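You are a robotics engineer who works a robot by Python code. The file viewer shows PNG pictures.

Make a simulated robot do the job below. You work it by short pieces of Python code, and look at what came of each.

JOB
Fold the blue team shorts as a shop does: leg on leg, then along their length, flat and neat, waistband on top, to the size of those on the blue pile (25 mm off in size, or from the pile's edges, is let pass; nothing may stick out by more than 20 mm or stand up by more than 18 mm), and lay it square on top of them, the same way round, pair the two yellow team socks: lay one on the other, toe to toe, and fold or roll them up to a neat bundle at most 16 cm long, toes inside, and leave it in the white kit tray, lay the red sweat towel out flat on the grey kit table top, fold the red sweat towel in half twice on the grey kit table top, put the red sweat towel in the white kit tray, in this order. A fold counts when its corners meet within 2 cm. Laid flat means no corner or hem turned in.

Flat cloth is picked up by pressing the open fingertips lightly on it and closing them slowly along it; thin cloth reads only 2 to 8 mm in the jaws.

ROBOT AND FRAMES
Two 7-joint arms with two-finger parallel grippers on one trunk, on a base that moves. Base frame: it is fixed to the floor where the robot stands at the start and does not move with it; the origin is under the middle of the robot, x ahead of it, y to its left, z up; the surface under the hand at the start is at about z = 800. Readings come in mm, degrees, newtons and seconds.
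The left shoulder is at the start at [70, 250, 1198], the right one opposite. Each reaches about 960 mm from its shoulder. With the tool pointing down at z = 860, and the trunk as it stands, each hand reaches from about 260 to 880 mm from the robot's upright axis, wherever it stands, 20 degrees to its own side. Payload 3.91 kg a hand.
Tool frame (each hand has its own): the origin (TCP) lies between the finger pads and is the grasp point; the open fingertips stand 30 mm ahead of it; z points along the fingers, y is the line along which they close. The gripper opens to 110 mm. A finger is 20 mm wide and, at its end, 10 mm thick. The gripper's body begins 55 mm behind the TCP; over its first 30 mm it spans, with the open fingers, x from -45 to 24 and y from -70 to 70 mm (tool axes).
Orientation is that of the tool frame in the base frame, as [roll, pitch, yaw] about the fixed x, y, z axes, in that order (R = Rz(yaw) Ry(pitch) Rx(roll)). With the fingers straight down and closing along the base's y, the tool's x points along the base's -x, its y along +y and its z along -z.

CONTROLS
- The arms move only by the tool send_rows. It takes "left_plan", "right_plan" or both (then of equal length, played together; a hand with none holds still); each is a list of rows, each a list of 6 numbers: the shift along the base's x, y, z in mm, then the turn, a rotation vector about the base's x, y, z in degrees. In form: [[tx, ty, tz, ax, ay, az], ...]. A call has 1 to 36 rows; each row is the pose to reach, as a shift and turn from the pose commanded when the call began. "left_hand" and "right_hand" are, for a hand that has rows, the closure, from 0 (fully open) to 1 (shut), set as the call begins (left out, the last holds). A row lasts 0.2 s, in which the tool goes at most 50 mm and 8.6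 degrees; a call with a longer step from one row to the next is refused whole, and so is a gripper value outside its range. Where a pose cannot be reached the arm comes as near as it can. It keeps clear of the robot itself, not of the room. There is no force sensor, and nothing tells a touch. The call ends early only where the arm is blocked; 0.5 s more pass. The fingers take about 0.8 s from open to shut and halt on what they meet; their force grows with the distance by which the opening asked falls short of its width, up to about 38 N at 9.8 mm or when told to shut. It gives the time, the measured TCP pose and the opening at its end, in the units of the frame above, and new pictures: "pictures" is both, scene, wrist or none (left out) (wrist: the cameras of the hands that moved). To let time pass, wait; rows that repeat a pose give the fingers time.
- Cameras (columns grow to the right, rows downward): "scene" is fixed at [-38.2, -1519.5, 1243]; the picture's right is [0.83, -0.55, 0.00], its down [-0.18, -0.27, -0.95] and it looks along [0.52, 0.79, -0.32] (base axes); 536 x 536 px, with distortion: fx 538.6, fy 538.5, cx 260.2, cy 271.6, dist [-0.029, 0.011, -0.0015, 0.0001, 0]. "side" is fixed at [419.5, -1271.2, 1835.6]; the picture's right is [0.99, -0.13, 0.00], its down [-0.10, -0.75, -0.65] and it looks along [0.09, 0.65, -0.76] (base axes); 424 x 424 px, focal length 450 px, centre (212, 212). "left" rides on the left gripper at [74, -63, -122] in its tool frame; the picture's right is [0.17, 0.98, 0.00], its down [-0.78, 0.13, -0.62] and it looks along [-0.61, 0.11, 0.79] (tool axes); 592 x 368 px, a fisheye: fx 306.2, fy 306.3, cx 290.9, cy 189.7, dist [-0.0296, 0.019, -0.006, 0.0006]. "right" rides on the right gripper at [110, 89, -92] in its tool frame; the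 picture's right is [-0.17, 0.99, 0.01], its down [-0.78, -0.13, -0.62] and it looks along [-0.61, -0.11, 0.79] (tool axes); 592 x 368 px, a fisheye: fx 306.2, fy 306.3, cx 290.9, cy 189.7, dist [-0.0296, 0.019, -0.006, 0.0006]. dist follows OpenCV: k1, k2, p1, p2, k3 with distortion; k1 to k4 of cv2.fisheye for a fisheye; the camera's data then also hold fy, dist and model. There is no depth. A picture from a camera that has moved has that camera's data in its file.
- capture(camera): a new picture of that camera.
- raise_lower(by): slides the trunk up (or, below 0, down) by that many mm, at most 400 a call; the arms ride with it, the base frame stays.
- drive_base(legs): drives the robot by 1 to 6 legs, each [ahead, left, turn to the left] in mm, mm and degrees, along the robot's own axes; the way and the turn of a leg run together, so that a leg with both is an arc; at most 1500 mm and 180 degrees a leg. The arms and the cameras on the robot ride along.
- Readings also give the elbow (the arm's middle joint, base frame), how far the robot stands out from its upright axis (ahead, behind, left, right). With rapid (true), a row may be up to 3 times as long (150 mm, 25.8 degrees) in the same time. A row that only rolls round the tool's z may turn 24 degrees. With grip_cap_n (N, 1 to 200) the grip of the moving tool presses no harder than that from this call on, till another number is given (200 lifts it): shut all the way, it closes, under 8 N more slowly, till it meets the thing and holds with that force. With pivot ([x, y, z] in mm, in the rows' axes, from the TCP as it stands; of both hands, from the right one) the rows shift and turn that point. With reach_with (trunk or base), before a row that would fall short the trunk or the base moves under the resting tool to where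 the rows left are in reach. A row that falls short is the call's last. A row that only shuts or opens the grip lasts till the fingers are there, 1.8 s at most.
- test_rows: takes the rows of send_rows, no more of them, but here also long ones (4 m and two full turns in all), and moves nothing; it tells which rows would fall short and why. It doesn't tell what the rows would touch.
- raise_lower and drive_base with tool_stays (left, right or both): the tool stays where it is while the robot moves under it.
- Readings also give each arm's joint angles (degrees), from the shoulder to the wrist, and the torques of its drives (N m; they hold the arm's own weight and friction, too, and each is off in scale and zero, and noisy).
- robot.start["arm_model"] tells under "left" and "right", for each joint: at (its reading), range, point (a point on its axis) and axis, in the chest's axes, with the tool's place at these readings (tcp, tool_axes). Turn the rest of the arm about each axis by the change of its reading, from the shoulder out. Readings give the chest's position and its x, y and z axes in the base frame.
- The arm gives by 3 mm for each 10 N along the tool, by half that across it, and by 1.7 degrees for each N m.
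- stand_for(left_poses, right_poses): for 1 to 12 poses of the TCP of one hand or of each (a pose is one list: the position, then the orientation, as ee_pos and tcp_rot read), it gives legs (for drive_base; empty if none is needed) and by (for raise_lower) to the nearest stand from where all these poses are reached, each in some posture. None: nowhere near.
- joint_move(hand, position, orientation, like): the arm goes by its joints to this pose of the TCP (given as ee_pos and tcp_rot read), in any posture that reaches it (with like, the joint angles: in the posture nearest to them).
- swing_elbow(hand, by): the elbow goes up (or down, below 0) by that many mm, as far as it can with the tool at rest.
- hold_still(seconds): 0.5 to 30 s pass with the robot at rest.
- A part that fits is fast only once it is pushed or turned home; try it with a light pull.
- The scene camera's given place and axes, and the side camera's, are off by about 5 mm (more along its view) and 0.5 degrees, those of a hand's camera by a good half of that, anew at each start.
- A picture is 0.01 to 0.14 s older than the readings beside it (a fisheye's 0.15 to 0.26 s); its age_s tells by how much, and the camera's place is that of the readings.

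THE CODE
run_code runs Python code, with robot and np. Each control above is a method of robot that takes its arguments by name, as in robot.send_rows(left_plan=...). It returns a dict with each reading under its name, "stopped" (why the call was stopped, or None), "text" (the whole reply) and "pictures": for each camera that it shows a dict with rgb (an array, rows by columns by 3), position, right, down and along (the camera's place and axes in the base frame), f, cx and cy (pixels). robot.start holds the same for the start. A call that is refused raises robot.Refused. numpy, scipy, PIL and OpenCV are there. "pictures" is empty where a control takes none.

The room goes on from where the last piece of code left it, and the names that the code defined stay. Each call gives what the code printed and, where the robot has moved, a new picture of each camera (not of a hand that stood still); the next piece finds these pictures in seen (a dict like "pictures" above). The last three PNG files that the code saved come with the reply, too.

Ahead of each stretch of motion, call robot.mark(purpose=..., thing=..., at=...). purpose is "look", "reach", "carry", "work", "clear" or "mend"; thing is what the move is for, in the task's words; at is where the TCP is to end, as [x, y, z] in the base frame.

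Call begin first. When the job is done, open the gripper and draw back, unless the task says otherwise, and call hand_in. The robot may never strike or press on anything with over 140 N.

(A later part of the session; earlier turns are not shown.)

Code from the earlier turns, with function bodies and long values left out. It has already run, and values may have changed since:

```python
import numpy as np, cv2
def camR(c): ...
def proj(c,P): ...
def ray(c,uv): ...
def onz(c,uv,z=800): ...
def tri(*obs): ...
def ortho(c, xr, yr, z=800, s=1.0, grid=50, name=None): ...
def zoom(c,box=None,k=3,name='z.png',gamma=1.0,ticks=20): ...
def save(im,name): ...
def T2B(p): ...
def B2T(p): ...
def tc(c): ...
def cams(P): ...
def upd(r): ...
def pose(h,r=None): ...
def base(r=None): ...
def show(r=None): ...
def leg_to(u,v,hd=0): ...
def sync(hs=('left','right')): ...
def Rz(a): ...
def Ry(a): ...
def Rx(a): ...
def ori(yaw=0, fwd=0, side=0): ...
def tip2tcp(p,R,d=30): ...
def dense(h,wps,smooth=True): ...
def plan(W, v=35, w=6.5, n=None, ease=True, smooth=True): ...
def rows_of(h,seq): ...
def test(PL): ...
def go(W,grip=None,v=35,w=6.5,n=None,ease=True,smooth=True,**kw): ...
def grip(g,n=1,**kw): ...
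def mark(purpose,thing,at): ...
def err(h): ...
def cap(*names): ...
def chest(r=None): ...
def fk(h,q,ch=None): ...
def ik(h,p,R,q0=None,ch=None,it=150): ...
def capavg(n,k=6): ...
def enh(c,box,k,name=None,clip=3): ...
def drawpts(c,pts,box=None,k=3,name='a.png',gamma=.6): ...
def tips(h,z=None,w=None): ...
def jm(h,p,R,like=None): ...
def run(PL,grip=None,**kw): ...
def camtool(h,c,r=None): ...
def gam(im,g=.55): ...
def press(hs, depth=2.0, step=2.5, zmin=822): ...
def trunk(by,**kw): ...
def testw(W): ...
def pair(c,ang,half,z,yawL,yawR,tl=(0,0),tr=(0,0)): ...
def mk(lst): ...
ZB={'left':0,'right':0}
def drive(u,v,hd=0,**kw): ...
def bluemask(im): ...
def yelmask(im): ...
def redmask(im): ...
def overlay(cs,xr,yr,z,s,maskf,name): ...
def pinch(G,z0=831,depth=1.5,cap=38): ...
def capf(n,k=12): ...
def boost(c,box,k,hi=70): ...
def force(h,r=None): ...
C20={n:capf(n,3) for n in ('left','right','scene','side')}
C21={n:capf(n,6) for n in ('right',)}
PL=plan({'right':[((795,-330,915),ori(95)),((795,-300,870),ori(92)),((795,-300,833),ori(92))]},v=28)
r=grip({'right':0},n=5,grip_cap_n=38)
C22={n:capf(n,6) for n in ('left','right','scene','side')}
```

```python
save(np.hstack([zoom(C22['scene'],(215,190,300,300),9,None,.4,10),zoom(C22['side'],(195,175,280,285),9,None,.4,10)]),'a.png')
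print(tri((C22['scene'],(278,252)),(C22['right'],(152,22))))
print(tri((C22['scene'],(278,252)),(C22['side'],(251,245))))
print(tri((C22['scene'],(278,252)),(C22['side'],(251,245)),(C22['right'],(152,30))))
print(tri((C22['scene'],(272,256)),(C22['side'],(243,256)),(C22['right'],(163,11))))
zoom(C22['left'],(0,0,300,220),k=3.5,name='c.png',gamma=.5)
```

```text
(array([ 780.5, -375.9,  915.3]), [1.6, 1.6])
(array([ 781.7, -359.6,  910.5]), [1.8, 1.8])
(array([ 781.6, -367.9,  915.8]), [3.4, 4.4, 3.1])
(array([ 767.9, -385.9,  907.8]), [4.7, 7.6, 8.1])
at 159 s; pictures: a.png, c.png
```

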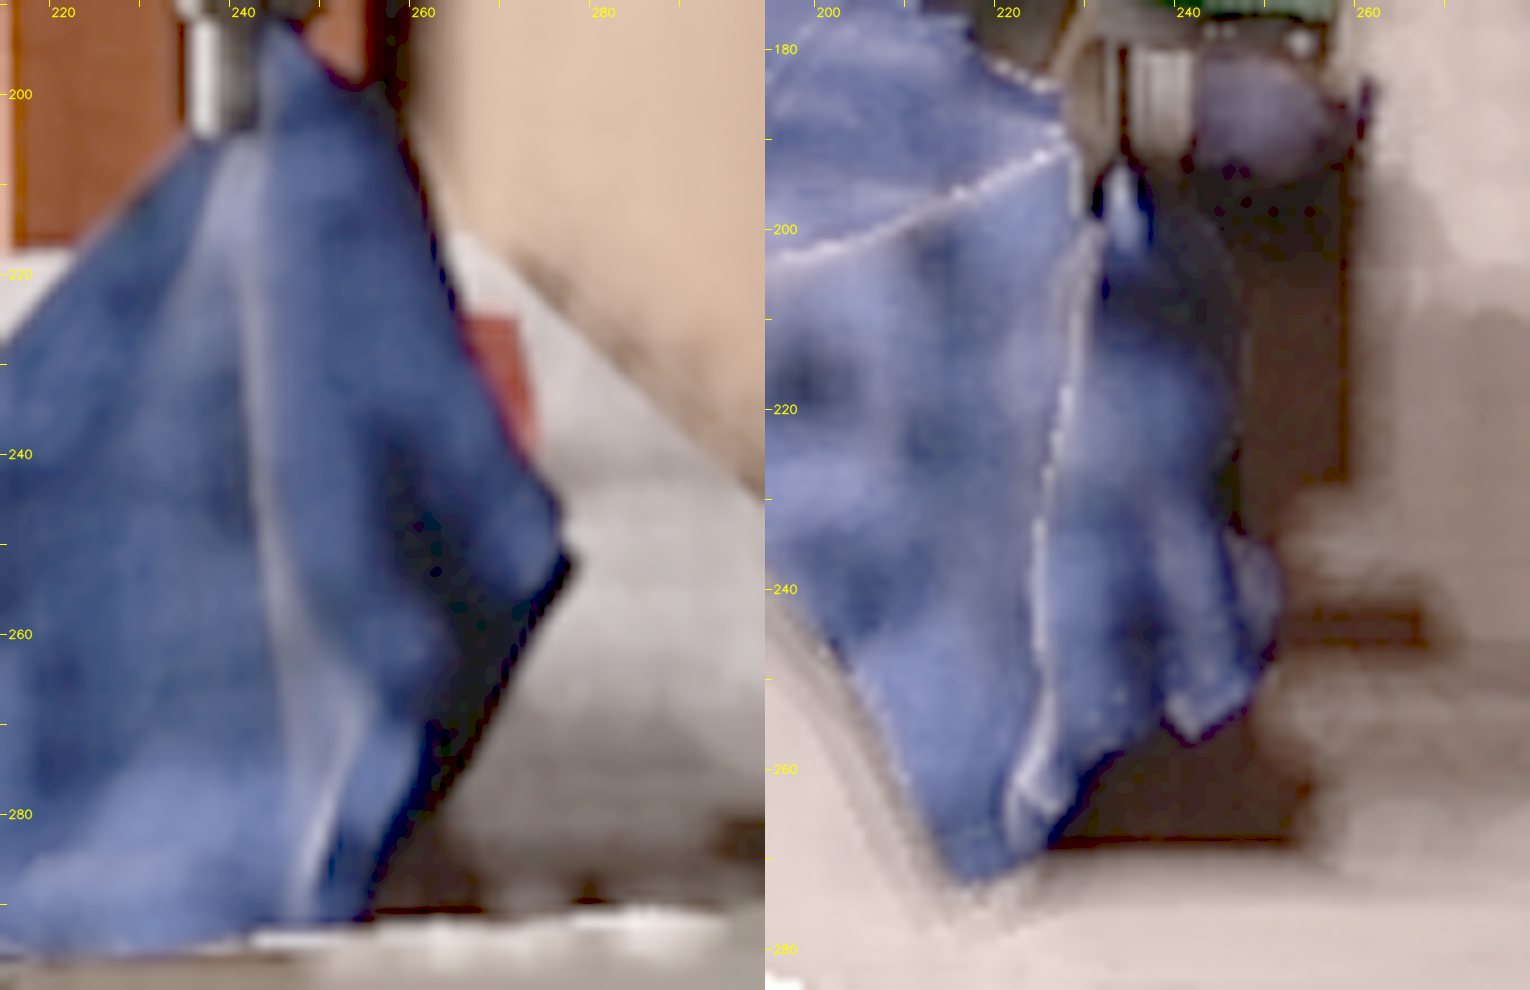

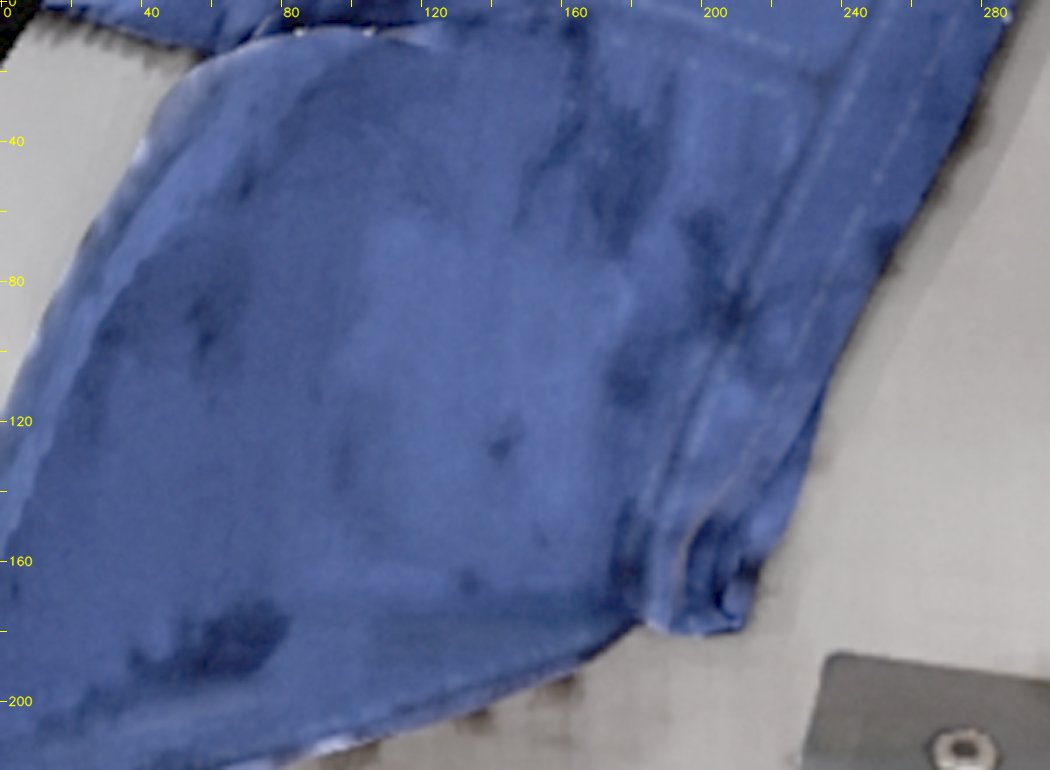

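```python
mark('mend','blue team shorts',(440,-285,905))
PL=plan({'right':[((600,-280,1060),None),((490,-282,990),None),((425,-285,900),None)]},v=30); test(PL); run(PL); show()
C23={n:capf(n,4) for n in ('left','right','scene','side')}
save(np.hstack([zoom(C23['scene'],(60,200,260,340),4.5,None,.45),zoom(C23['side'],(80,150,240,290),4.5,None,.45)]),'a.png')
zoom(C23['right'],(0,0,592,300),k=2.4,name='b.png',gamma=.45)
```

```text
14 rows: every row is in reach
t 162.6 stopped None base [  50.  -204.3   -0.2] chest z 1348.9
  left p [ 600.1   70.4 1009.3] z [-0.01, -0.0, -1.0] y [-0.0, 1.0, -0.0] w 35.5 q [78.0, 53.0, -97.0, 105.0, 79.0, -76.0, 55.0] elb [373.0, 351.0, 1295.0]
  right p [ 425.3 -285.   899.5] z [-0.0, 0.0, -1.0] y [-1.0, -0.03, -0.0] w 3.1 q [79.0, 24.0, -124.0, 118.0, 60.0, -63.0, 12.0] elb [479.0, -607.0, 1269.0]
at 163 s; pictures: scene, right, side, a.png, b.png
```

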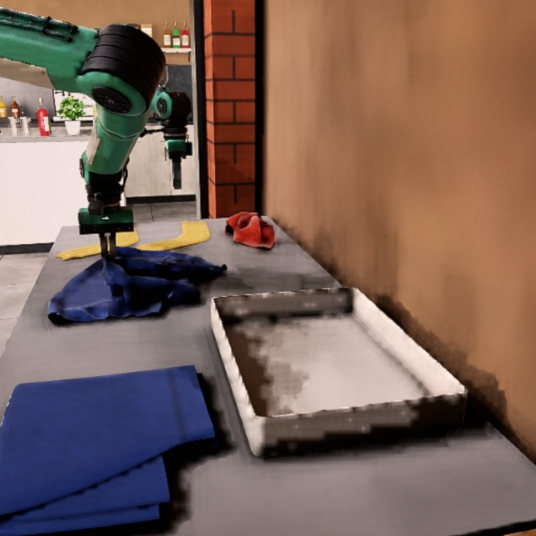

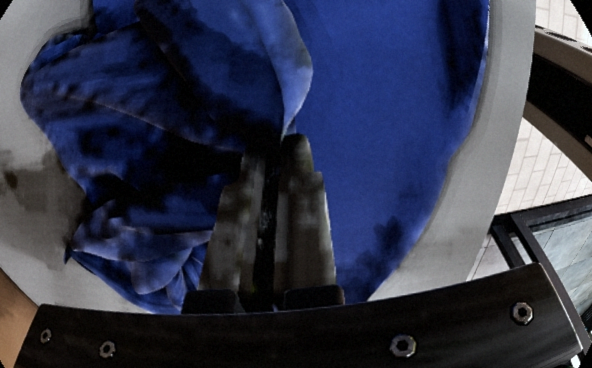

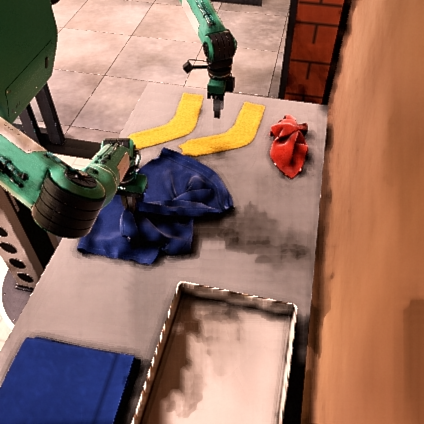

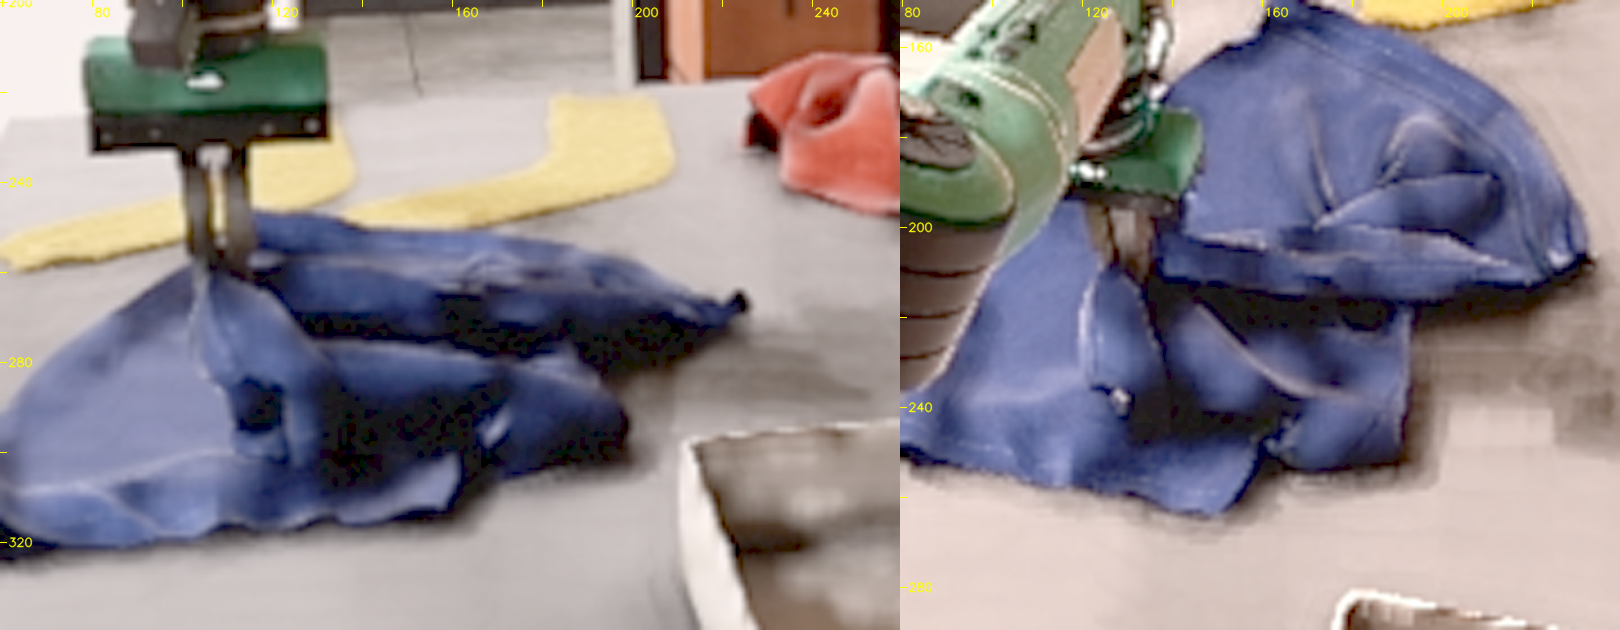

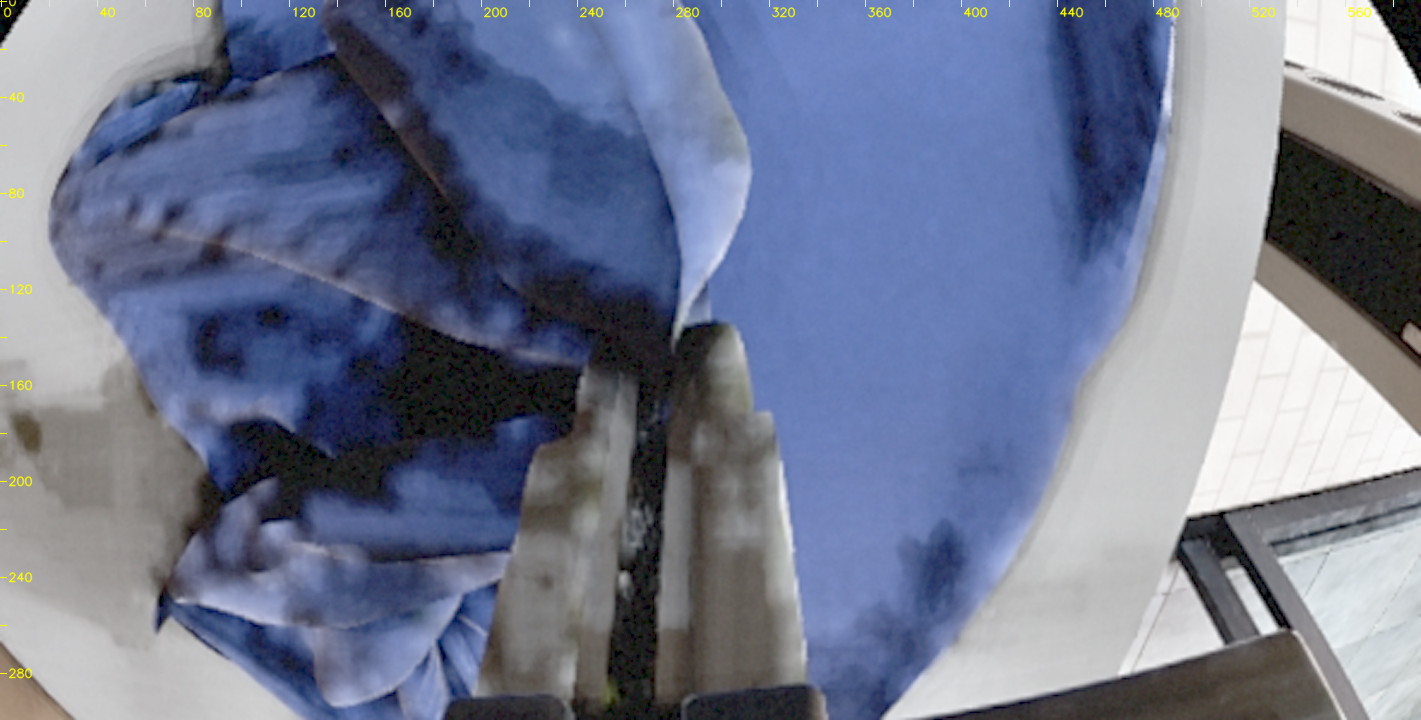

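```python
a=capf('scene',12); b=capf('side',12)
save(np.hstack([boost(a,(90,245,180,325),9,130),boost(b,(100,195,190,275),9,130)]),'a.png')
```

```text
at 163 s; pictures: a.png
```

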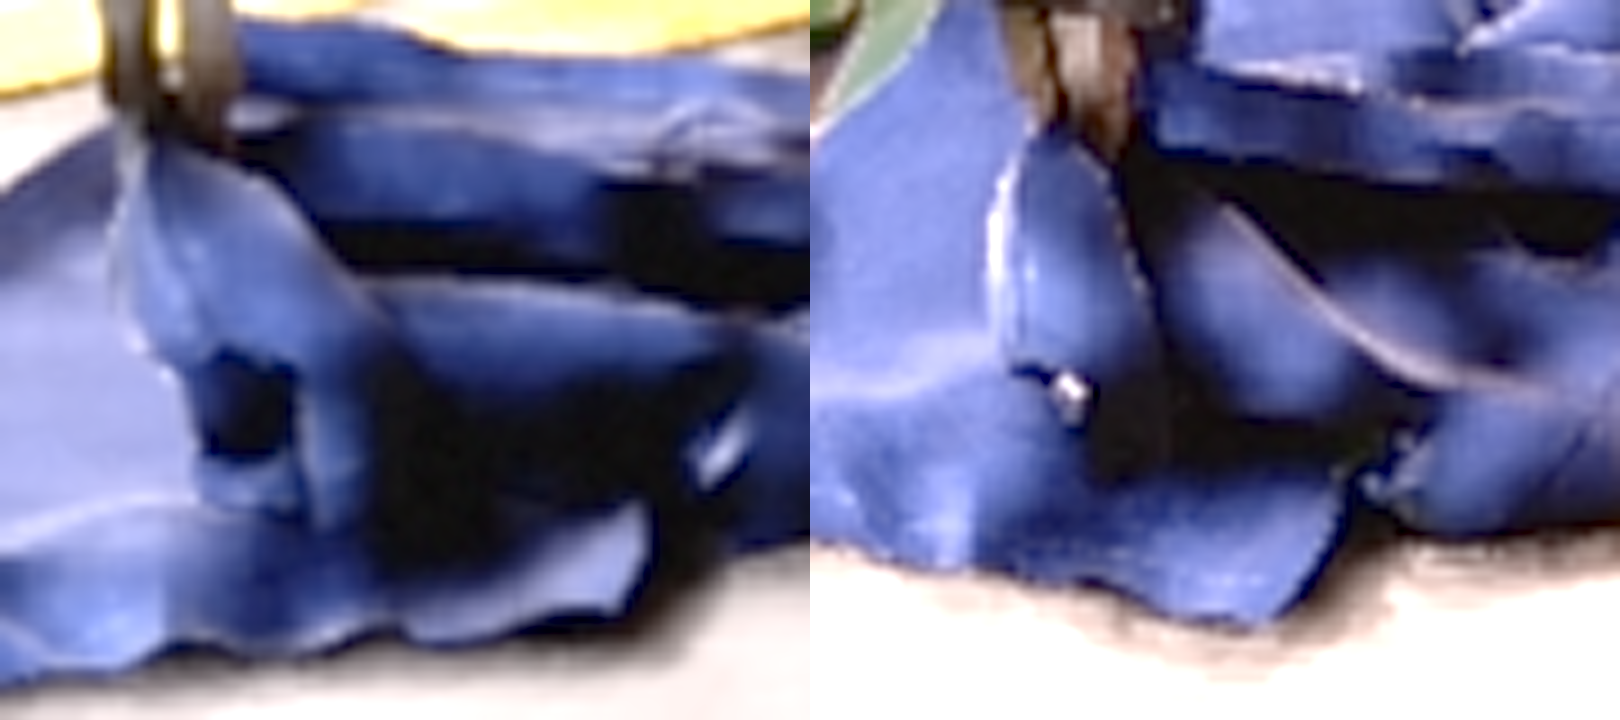

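```python
mark('mend','blue team shorts',(395,-275,852))
go({'right':[((395,-275,852),None)]},v=20)
grip({'right':40},n=2)
mark('look','blue team shorts',(455,-500,900))
Rl=ori(90,25)
PL=plan({'right':[((395,-280,915),None),((440,-440,950),ori(90,15)),((445,-500,905),Rl)]},v=35); test(PL); run(PL,{'right':110}); show()
C24={n:capf(n,6) for n in ('right','scene','side')}
zoom(C24['right'],(60,40,540,280),k=3,name='a.png',gamma=.42)
```

```text
11 rows: every row is in reach
t 168.1 stopped None base [  50.  -204.3   -0.2] chest z 1348.0
  left p [ 600.2   69.1 1009.6] z [-0.01, -0.0, -1.0] y [-0.0, 1.0, -0.0] w 35.5 q [78.0, 53.0, -97.0, 105.0, 79.0, -76.0, 55.0] elb [374.0, 350.0, 1294.0]
  right p [ 445.8 -500.   905.3] z [0.0, 0.42, -0.91] y [-1.0, 0.0, 0.0] w 110.0 q [79.0, 68.0, -124.0, 116.0, 85.0, -34.0, -48.0] elb [275.0, -820.0, 1306.0]
at 168 s; pictures: scene, right, side, a.png
```

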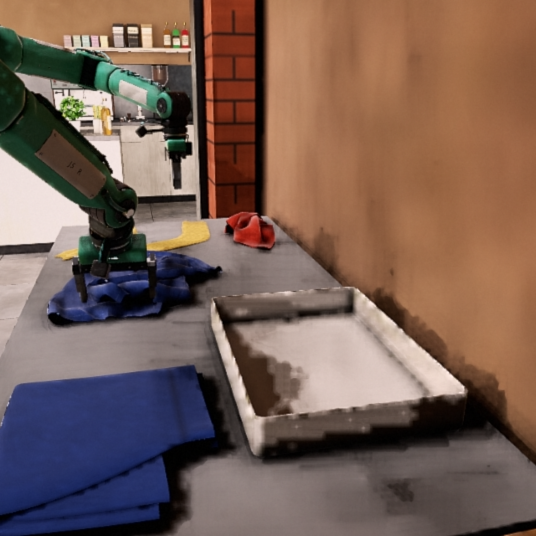

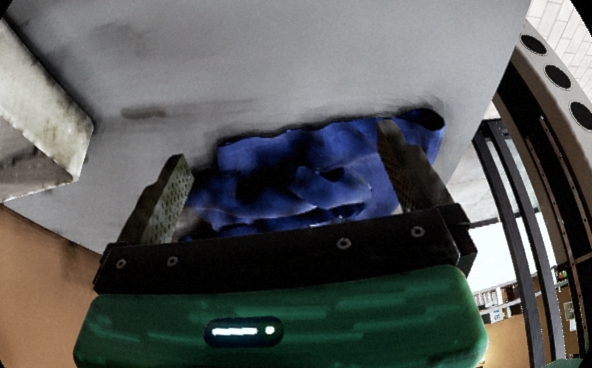

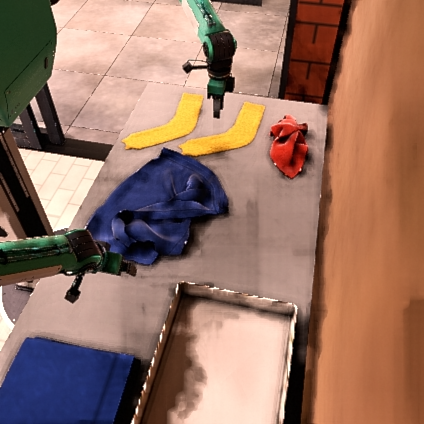

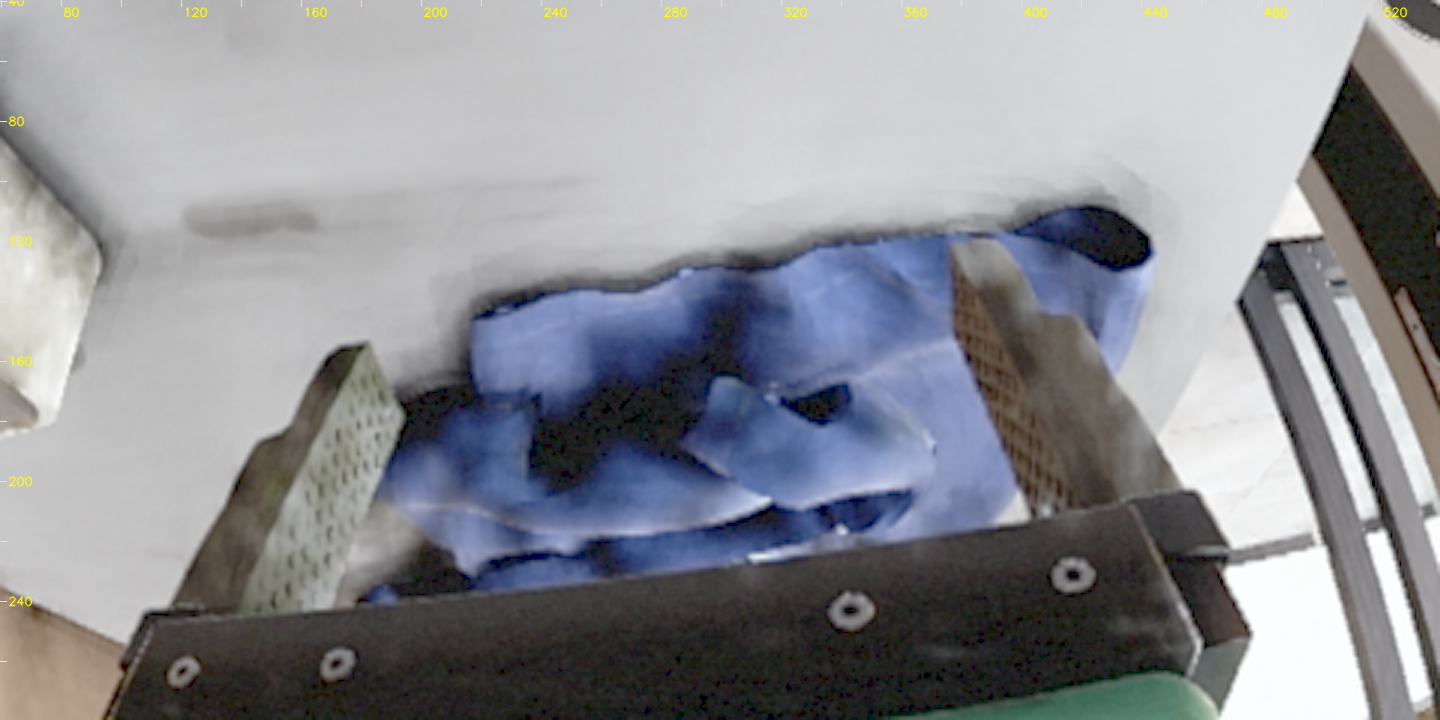

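```python
a=capf('right',12)
save(np.ascontiguousarray(boost(a,(180,130,400,240),6.5,140)[::-1,::-1]),'a.png')
save(np.hstack([boost(C24['side'],(85,170,215,280),7,150),boost(C24['scene'],(70,235,180,345),7,150)]),'b.png')
```

```text
at 168 s; pictures: a.png, b.png
```

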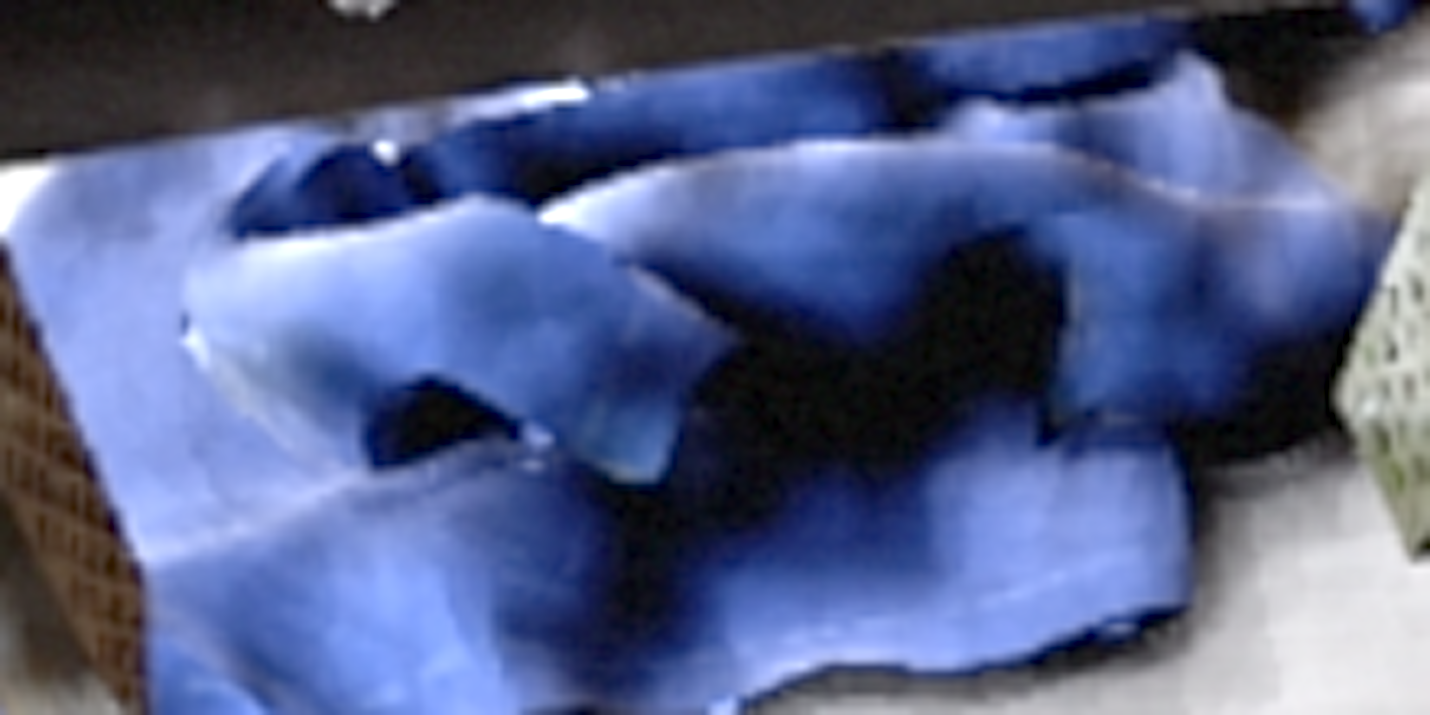

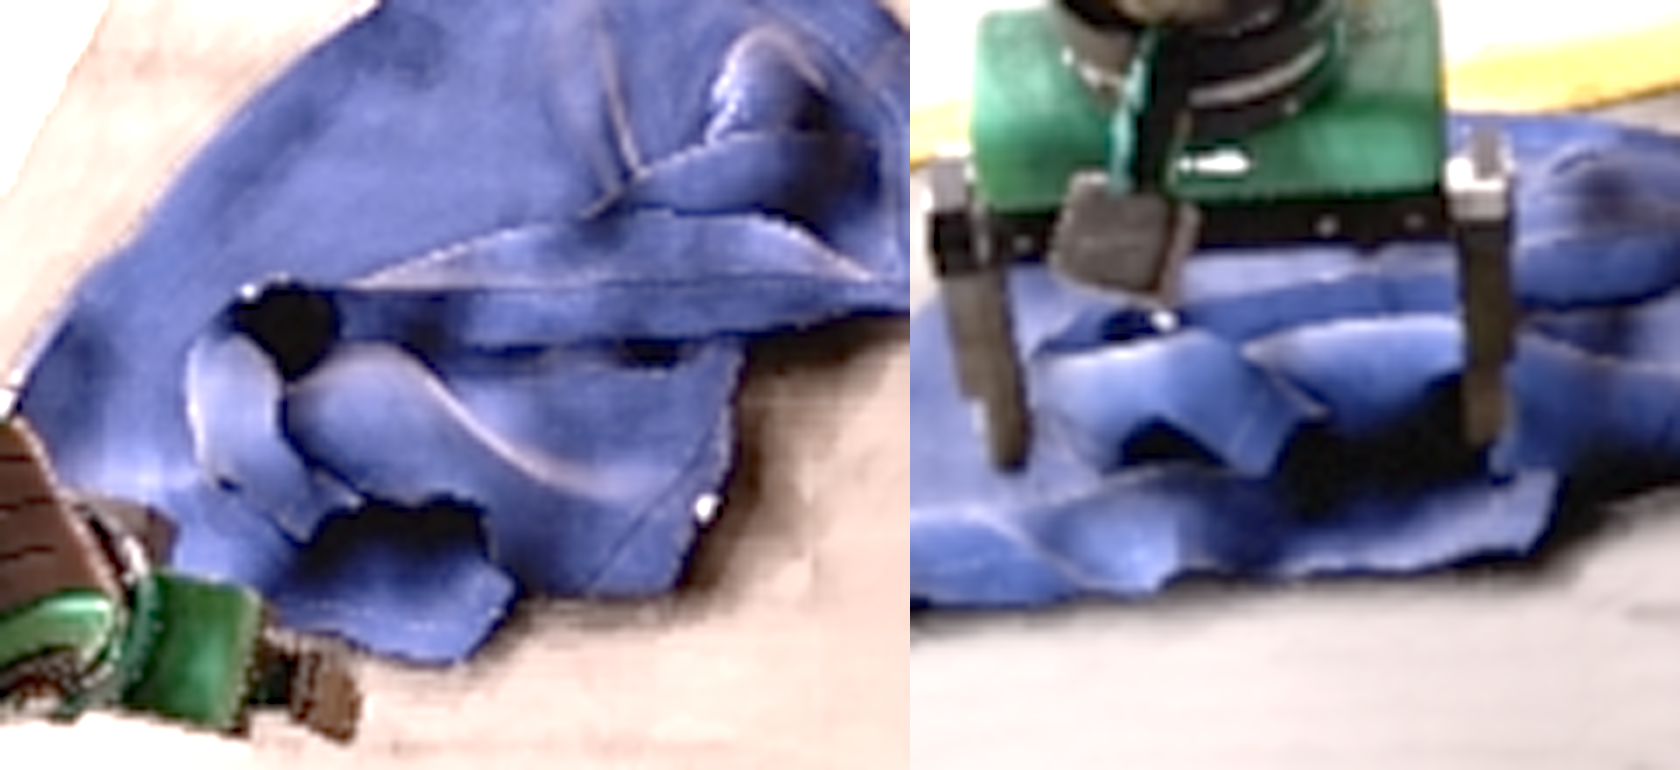

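```python
save(gam(ortho(C24['side'],(300,750),(-480,-100),z=810,s=2.4),.45),'a.png')
print(onz(C24['side'],[(168,255),(180,255),(185,240),(155,250)],810))
print('lobe',tri((C24['right'],(302,166)),(C24['side'],(128,247)),(C24['scene'],(122,302))),tri((C24['right'],(288,187)),(C24['side'],(136,241)),(C24['scene'],(130,293))))
print('arch',tri((C24['right'],(243,204)),(C24['side'],(153,242))))
PL=plan({'left':[((590,-150,1020),ori(-90)),((590,-385,930),ori(-175))]},v=40,w=8.4); test(PL)
```

```text
[[ 555.3 -368.9  810. ]
 [ 587.8 -361.5  810. ]
 [ 587.8 -308.1  810. ]
 [ 515.  -360.5  810. ]]
lobe (array([ 444.8, -380.1,  827.7]), [6.0, 0.8, 5.5]) (array([ 462.5, -361.5,  838. ]), [6.1, 0.7, 5.8])
arch (array([ 509.4, -354.5,  839.9]), [1.6, 1.6])
23 rows: every row is in reach
at 168 s; pictures: scene, side, a.png
```

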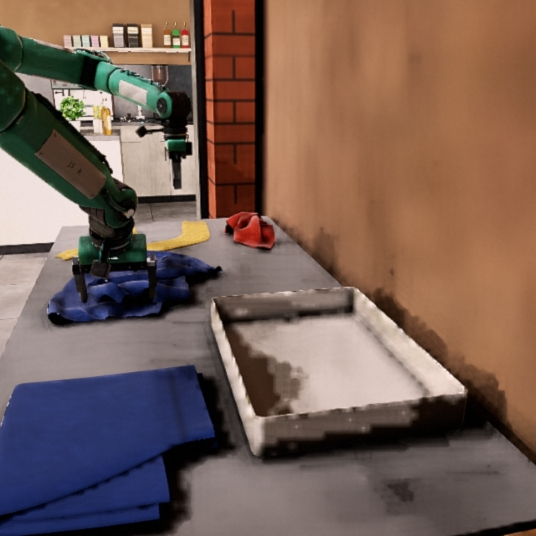

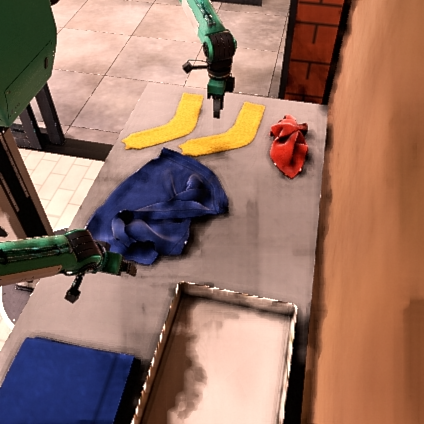

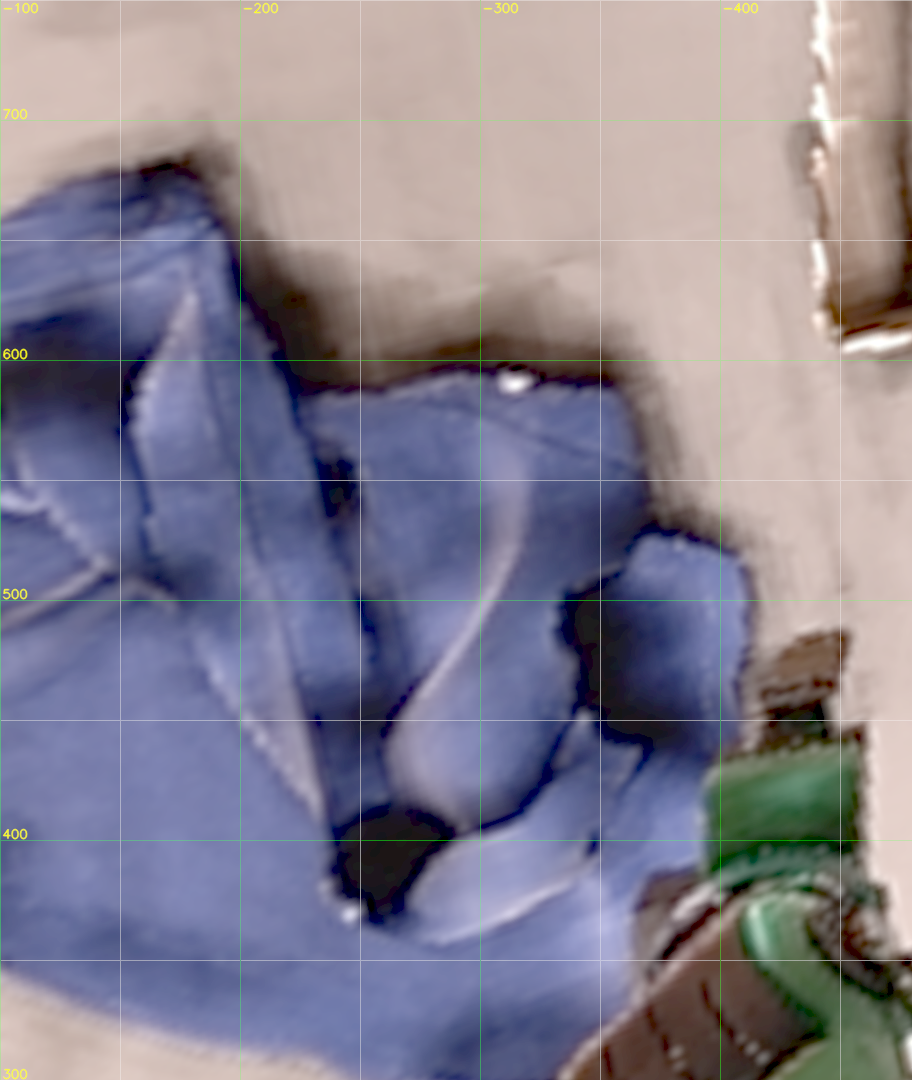

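```python
mark('mend','blue team shorts',(563,-360,880))
PL=plan({'left':[((590,-150,1020),ori(-90)),((570,-350,925),ori(-172))]},v=40,w=8.4); test(PL); run(PL,{'left':50}); show()
C25={n:capf(n,4) for n in ('left',)}
save(gam(ortho(C25['left'],(350,650),(-450,-200),z=812,s=3.5),.45),'a.png')
```

```text
22 rows: every row is in reach
t 173.0 stopped None base [  50.  -204.3   -0.2] chest z 1349.1
  left p [ 568.5 -351.6  924.9] z [0.0, 0.0, -1.0] y [0.14, -0.99, -0.0] w 50.3 q [75.0, -4.0, -107.0, 74.0, 79.0, -71.0, -89.0] elb [501.0, -6.0, 1240.0]
  right p [ 445.9 -500.7  904.1] z [0.0, 0.42, -0.91] y [-1.0, 0.0, 0.0] w 110.0 q [79.0, 68.0, -124.0, 116.0, 85.0, -34.0, -48.0] elb [276.0, -820.0, 1306.0]
at 173 s; pictures: scene, left, side, a.png
```

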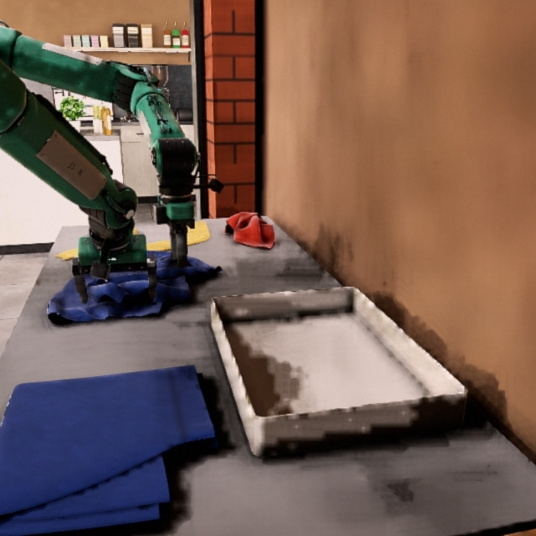

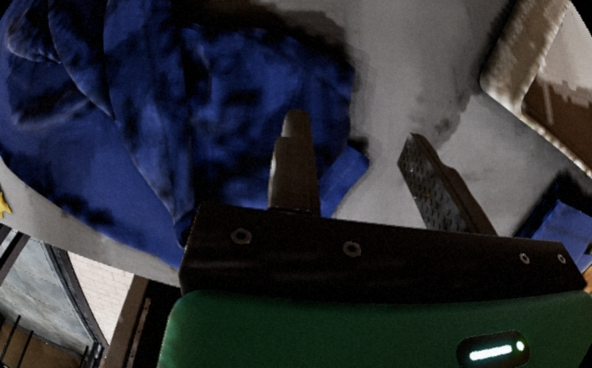

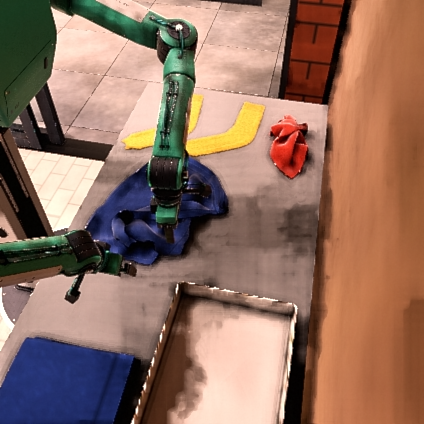

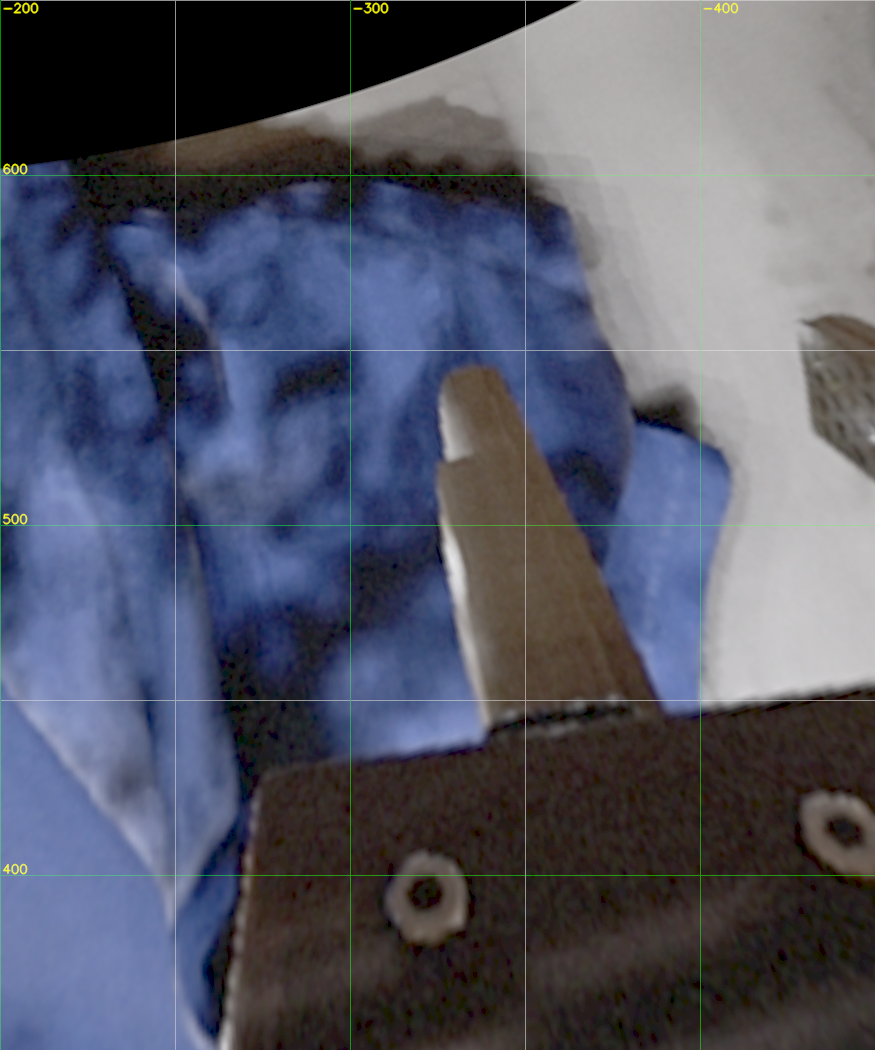

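```python
ZB['left']=float(err('left')[2])
go({'left':[((558,-363,860),ori(-164)),((557,-363,831),ori(-164))]},v=22); print(err('left'),ZB)
press(['left'],depth=1.0)
r=grip({'left':0},n=6,grip_cap_n=20); print(r['left_gripper_width'])
if r['left_gripper_width']>.8:
    go({'left':[((560,-365,880),None),((560,-350,1040),None)]},v=28)
show()
C26={n:capf(n,6) for n in ('right','scene','side','left')}
save(np.hstack([boost(C26['scene'],(80,180,240,340),5,130),boost(C26['side'],(80,140,240,300),5,130)]),'b.png')
save(np.ascontiguousarray(zoom(C26['right'],(0,60,592,300),2.4,None,.42,0)[::-1,::-1]),'a.png')
```

```text
[-0.8 -0.9  1.4] {'left': -0.10000000000002274, 'right': -0.39999999999997726}
press {'left': (np.float64(830.9999999999999), array([-0.8, -0.9,  1.4]))}
3.5
t 181.1 stopped None base [  50.  -204.3   -0.2] chest z 1348.8
  left p [ 560.6 -349.8 1040.2] z [-0.01, 0.0, -1.0] y [0.28, -0.96, -0.0] w 3.5 q [84.0, -2.0, -100.0, 84.0, 85.0, -80.0, -77.0] elb [516.0, 14.0, 1302.0]
  right p [ 446.  -500.7  904.2] z [0.0, 0.42, -0.91] y [-1.0, 0.0, 0.0] w 110.0 q [79.0, 68.0, -124.0, 116.0, 85.0, -34.0, -48.0] elb [276.0, -820.0, 1306.0]
at 181 s; pictures: scene, left, side, b.png, a.png
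```

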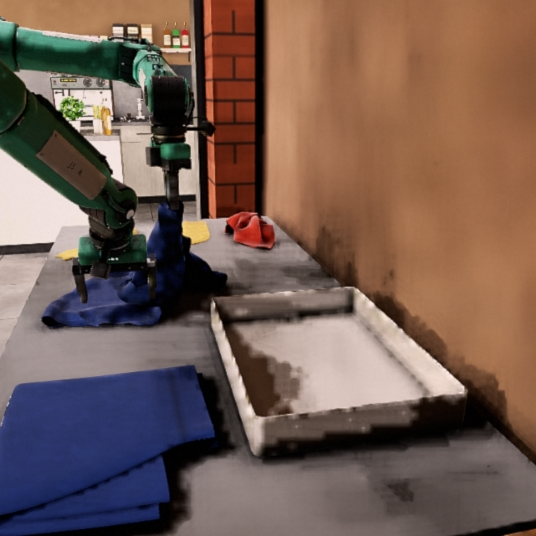

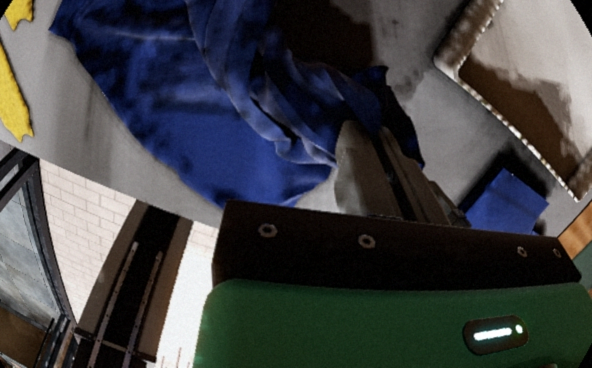

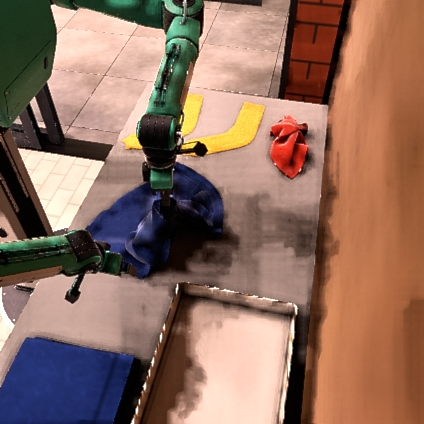

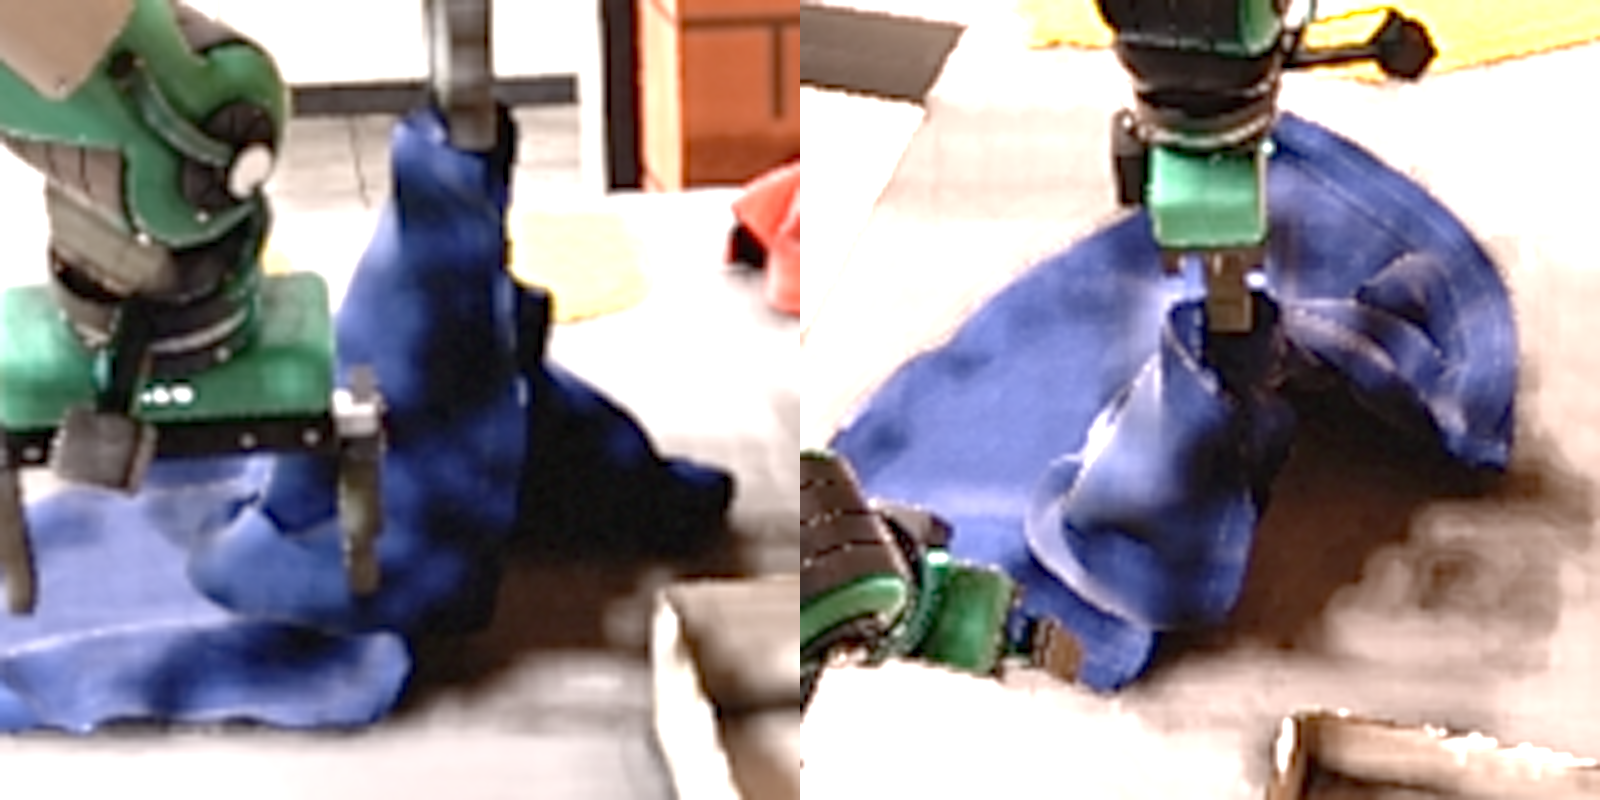

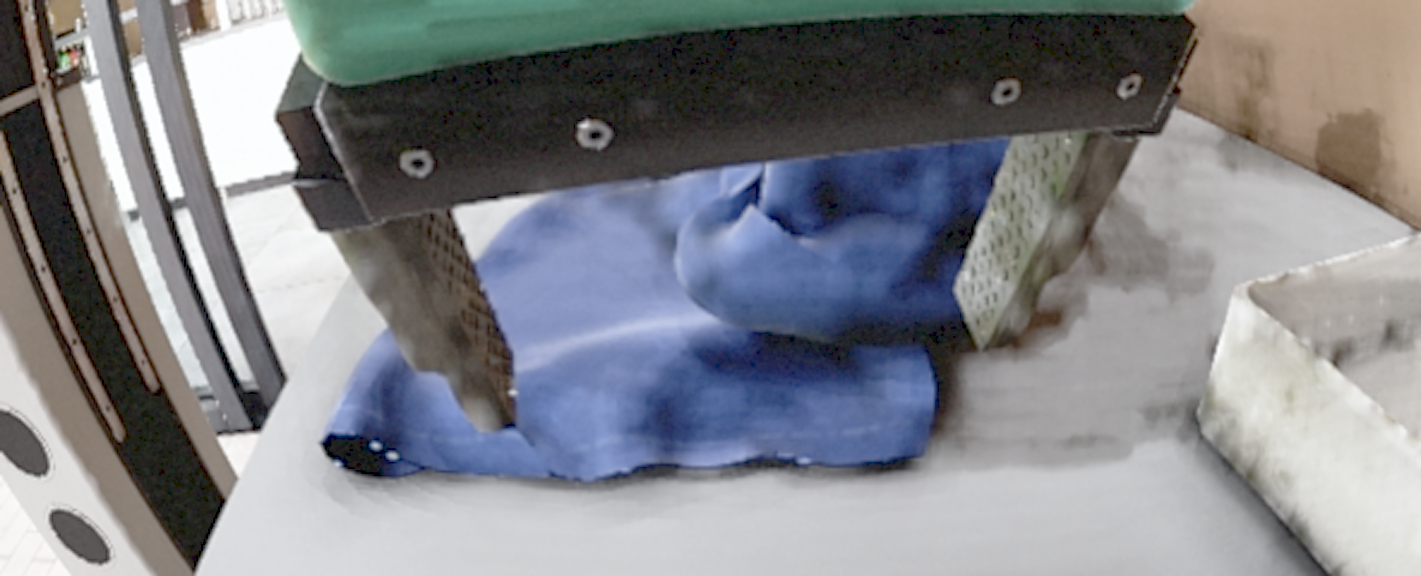

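```python
mark('mend','blue team shorts',(570,-490,1040))
PL=plan({'right':[((390,-560,960),ori(60,25)),((400,-570,985),ori(15,30))],'left':[((565,-400,1045),None),((570,-490,1040),ori(-180))]},v=28); test(PL); run(PL); show()
C27={n:capf(n,6) for n in ('right','scene','side','left')}
save(np.hstack([boost(C27['scene'],(110,190,270,350),5,130),boost(C27['side'],(90,170,250,330),5,130)]),'b.png')
save(np.ascontiguousarray(zoom(C27['right'],(100,20,592,290),3,None,.42,0)[::-1,::-1]),'a.png')
```

```text
14 rows: every row is in reach
t 185.2 stopped None base [  50.  -204.3   -0.2] chest z 1347.7
  left p [ 570.7 -488.8 1039.7] z [0.0, 0.0, -1.0] y [0.01, -1.0, -0.0] w 3.5 q [77.0, -23.0, -92.0, 54.0, 79.0, -85.0, -102.0] elb [470.0, -130.0, 1267.0]
  right p [ 400.6 -570.8  984.2] z [0.48, 0.13, -0.87] y [-0.26, 0.97, 0.0] w 110.0 q [75.0, 91.0, -121.0, 139.0, 22.0, -43.0, 61.0] elb [120.0, -854.0, 1336.0]
at 185 s; pictures: scene, right, left, side, b.png, a.png
```

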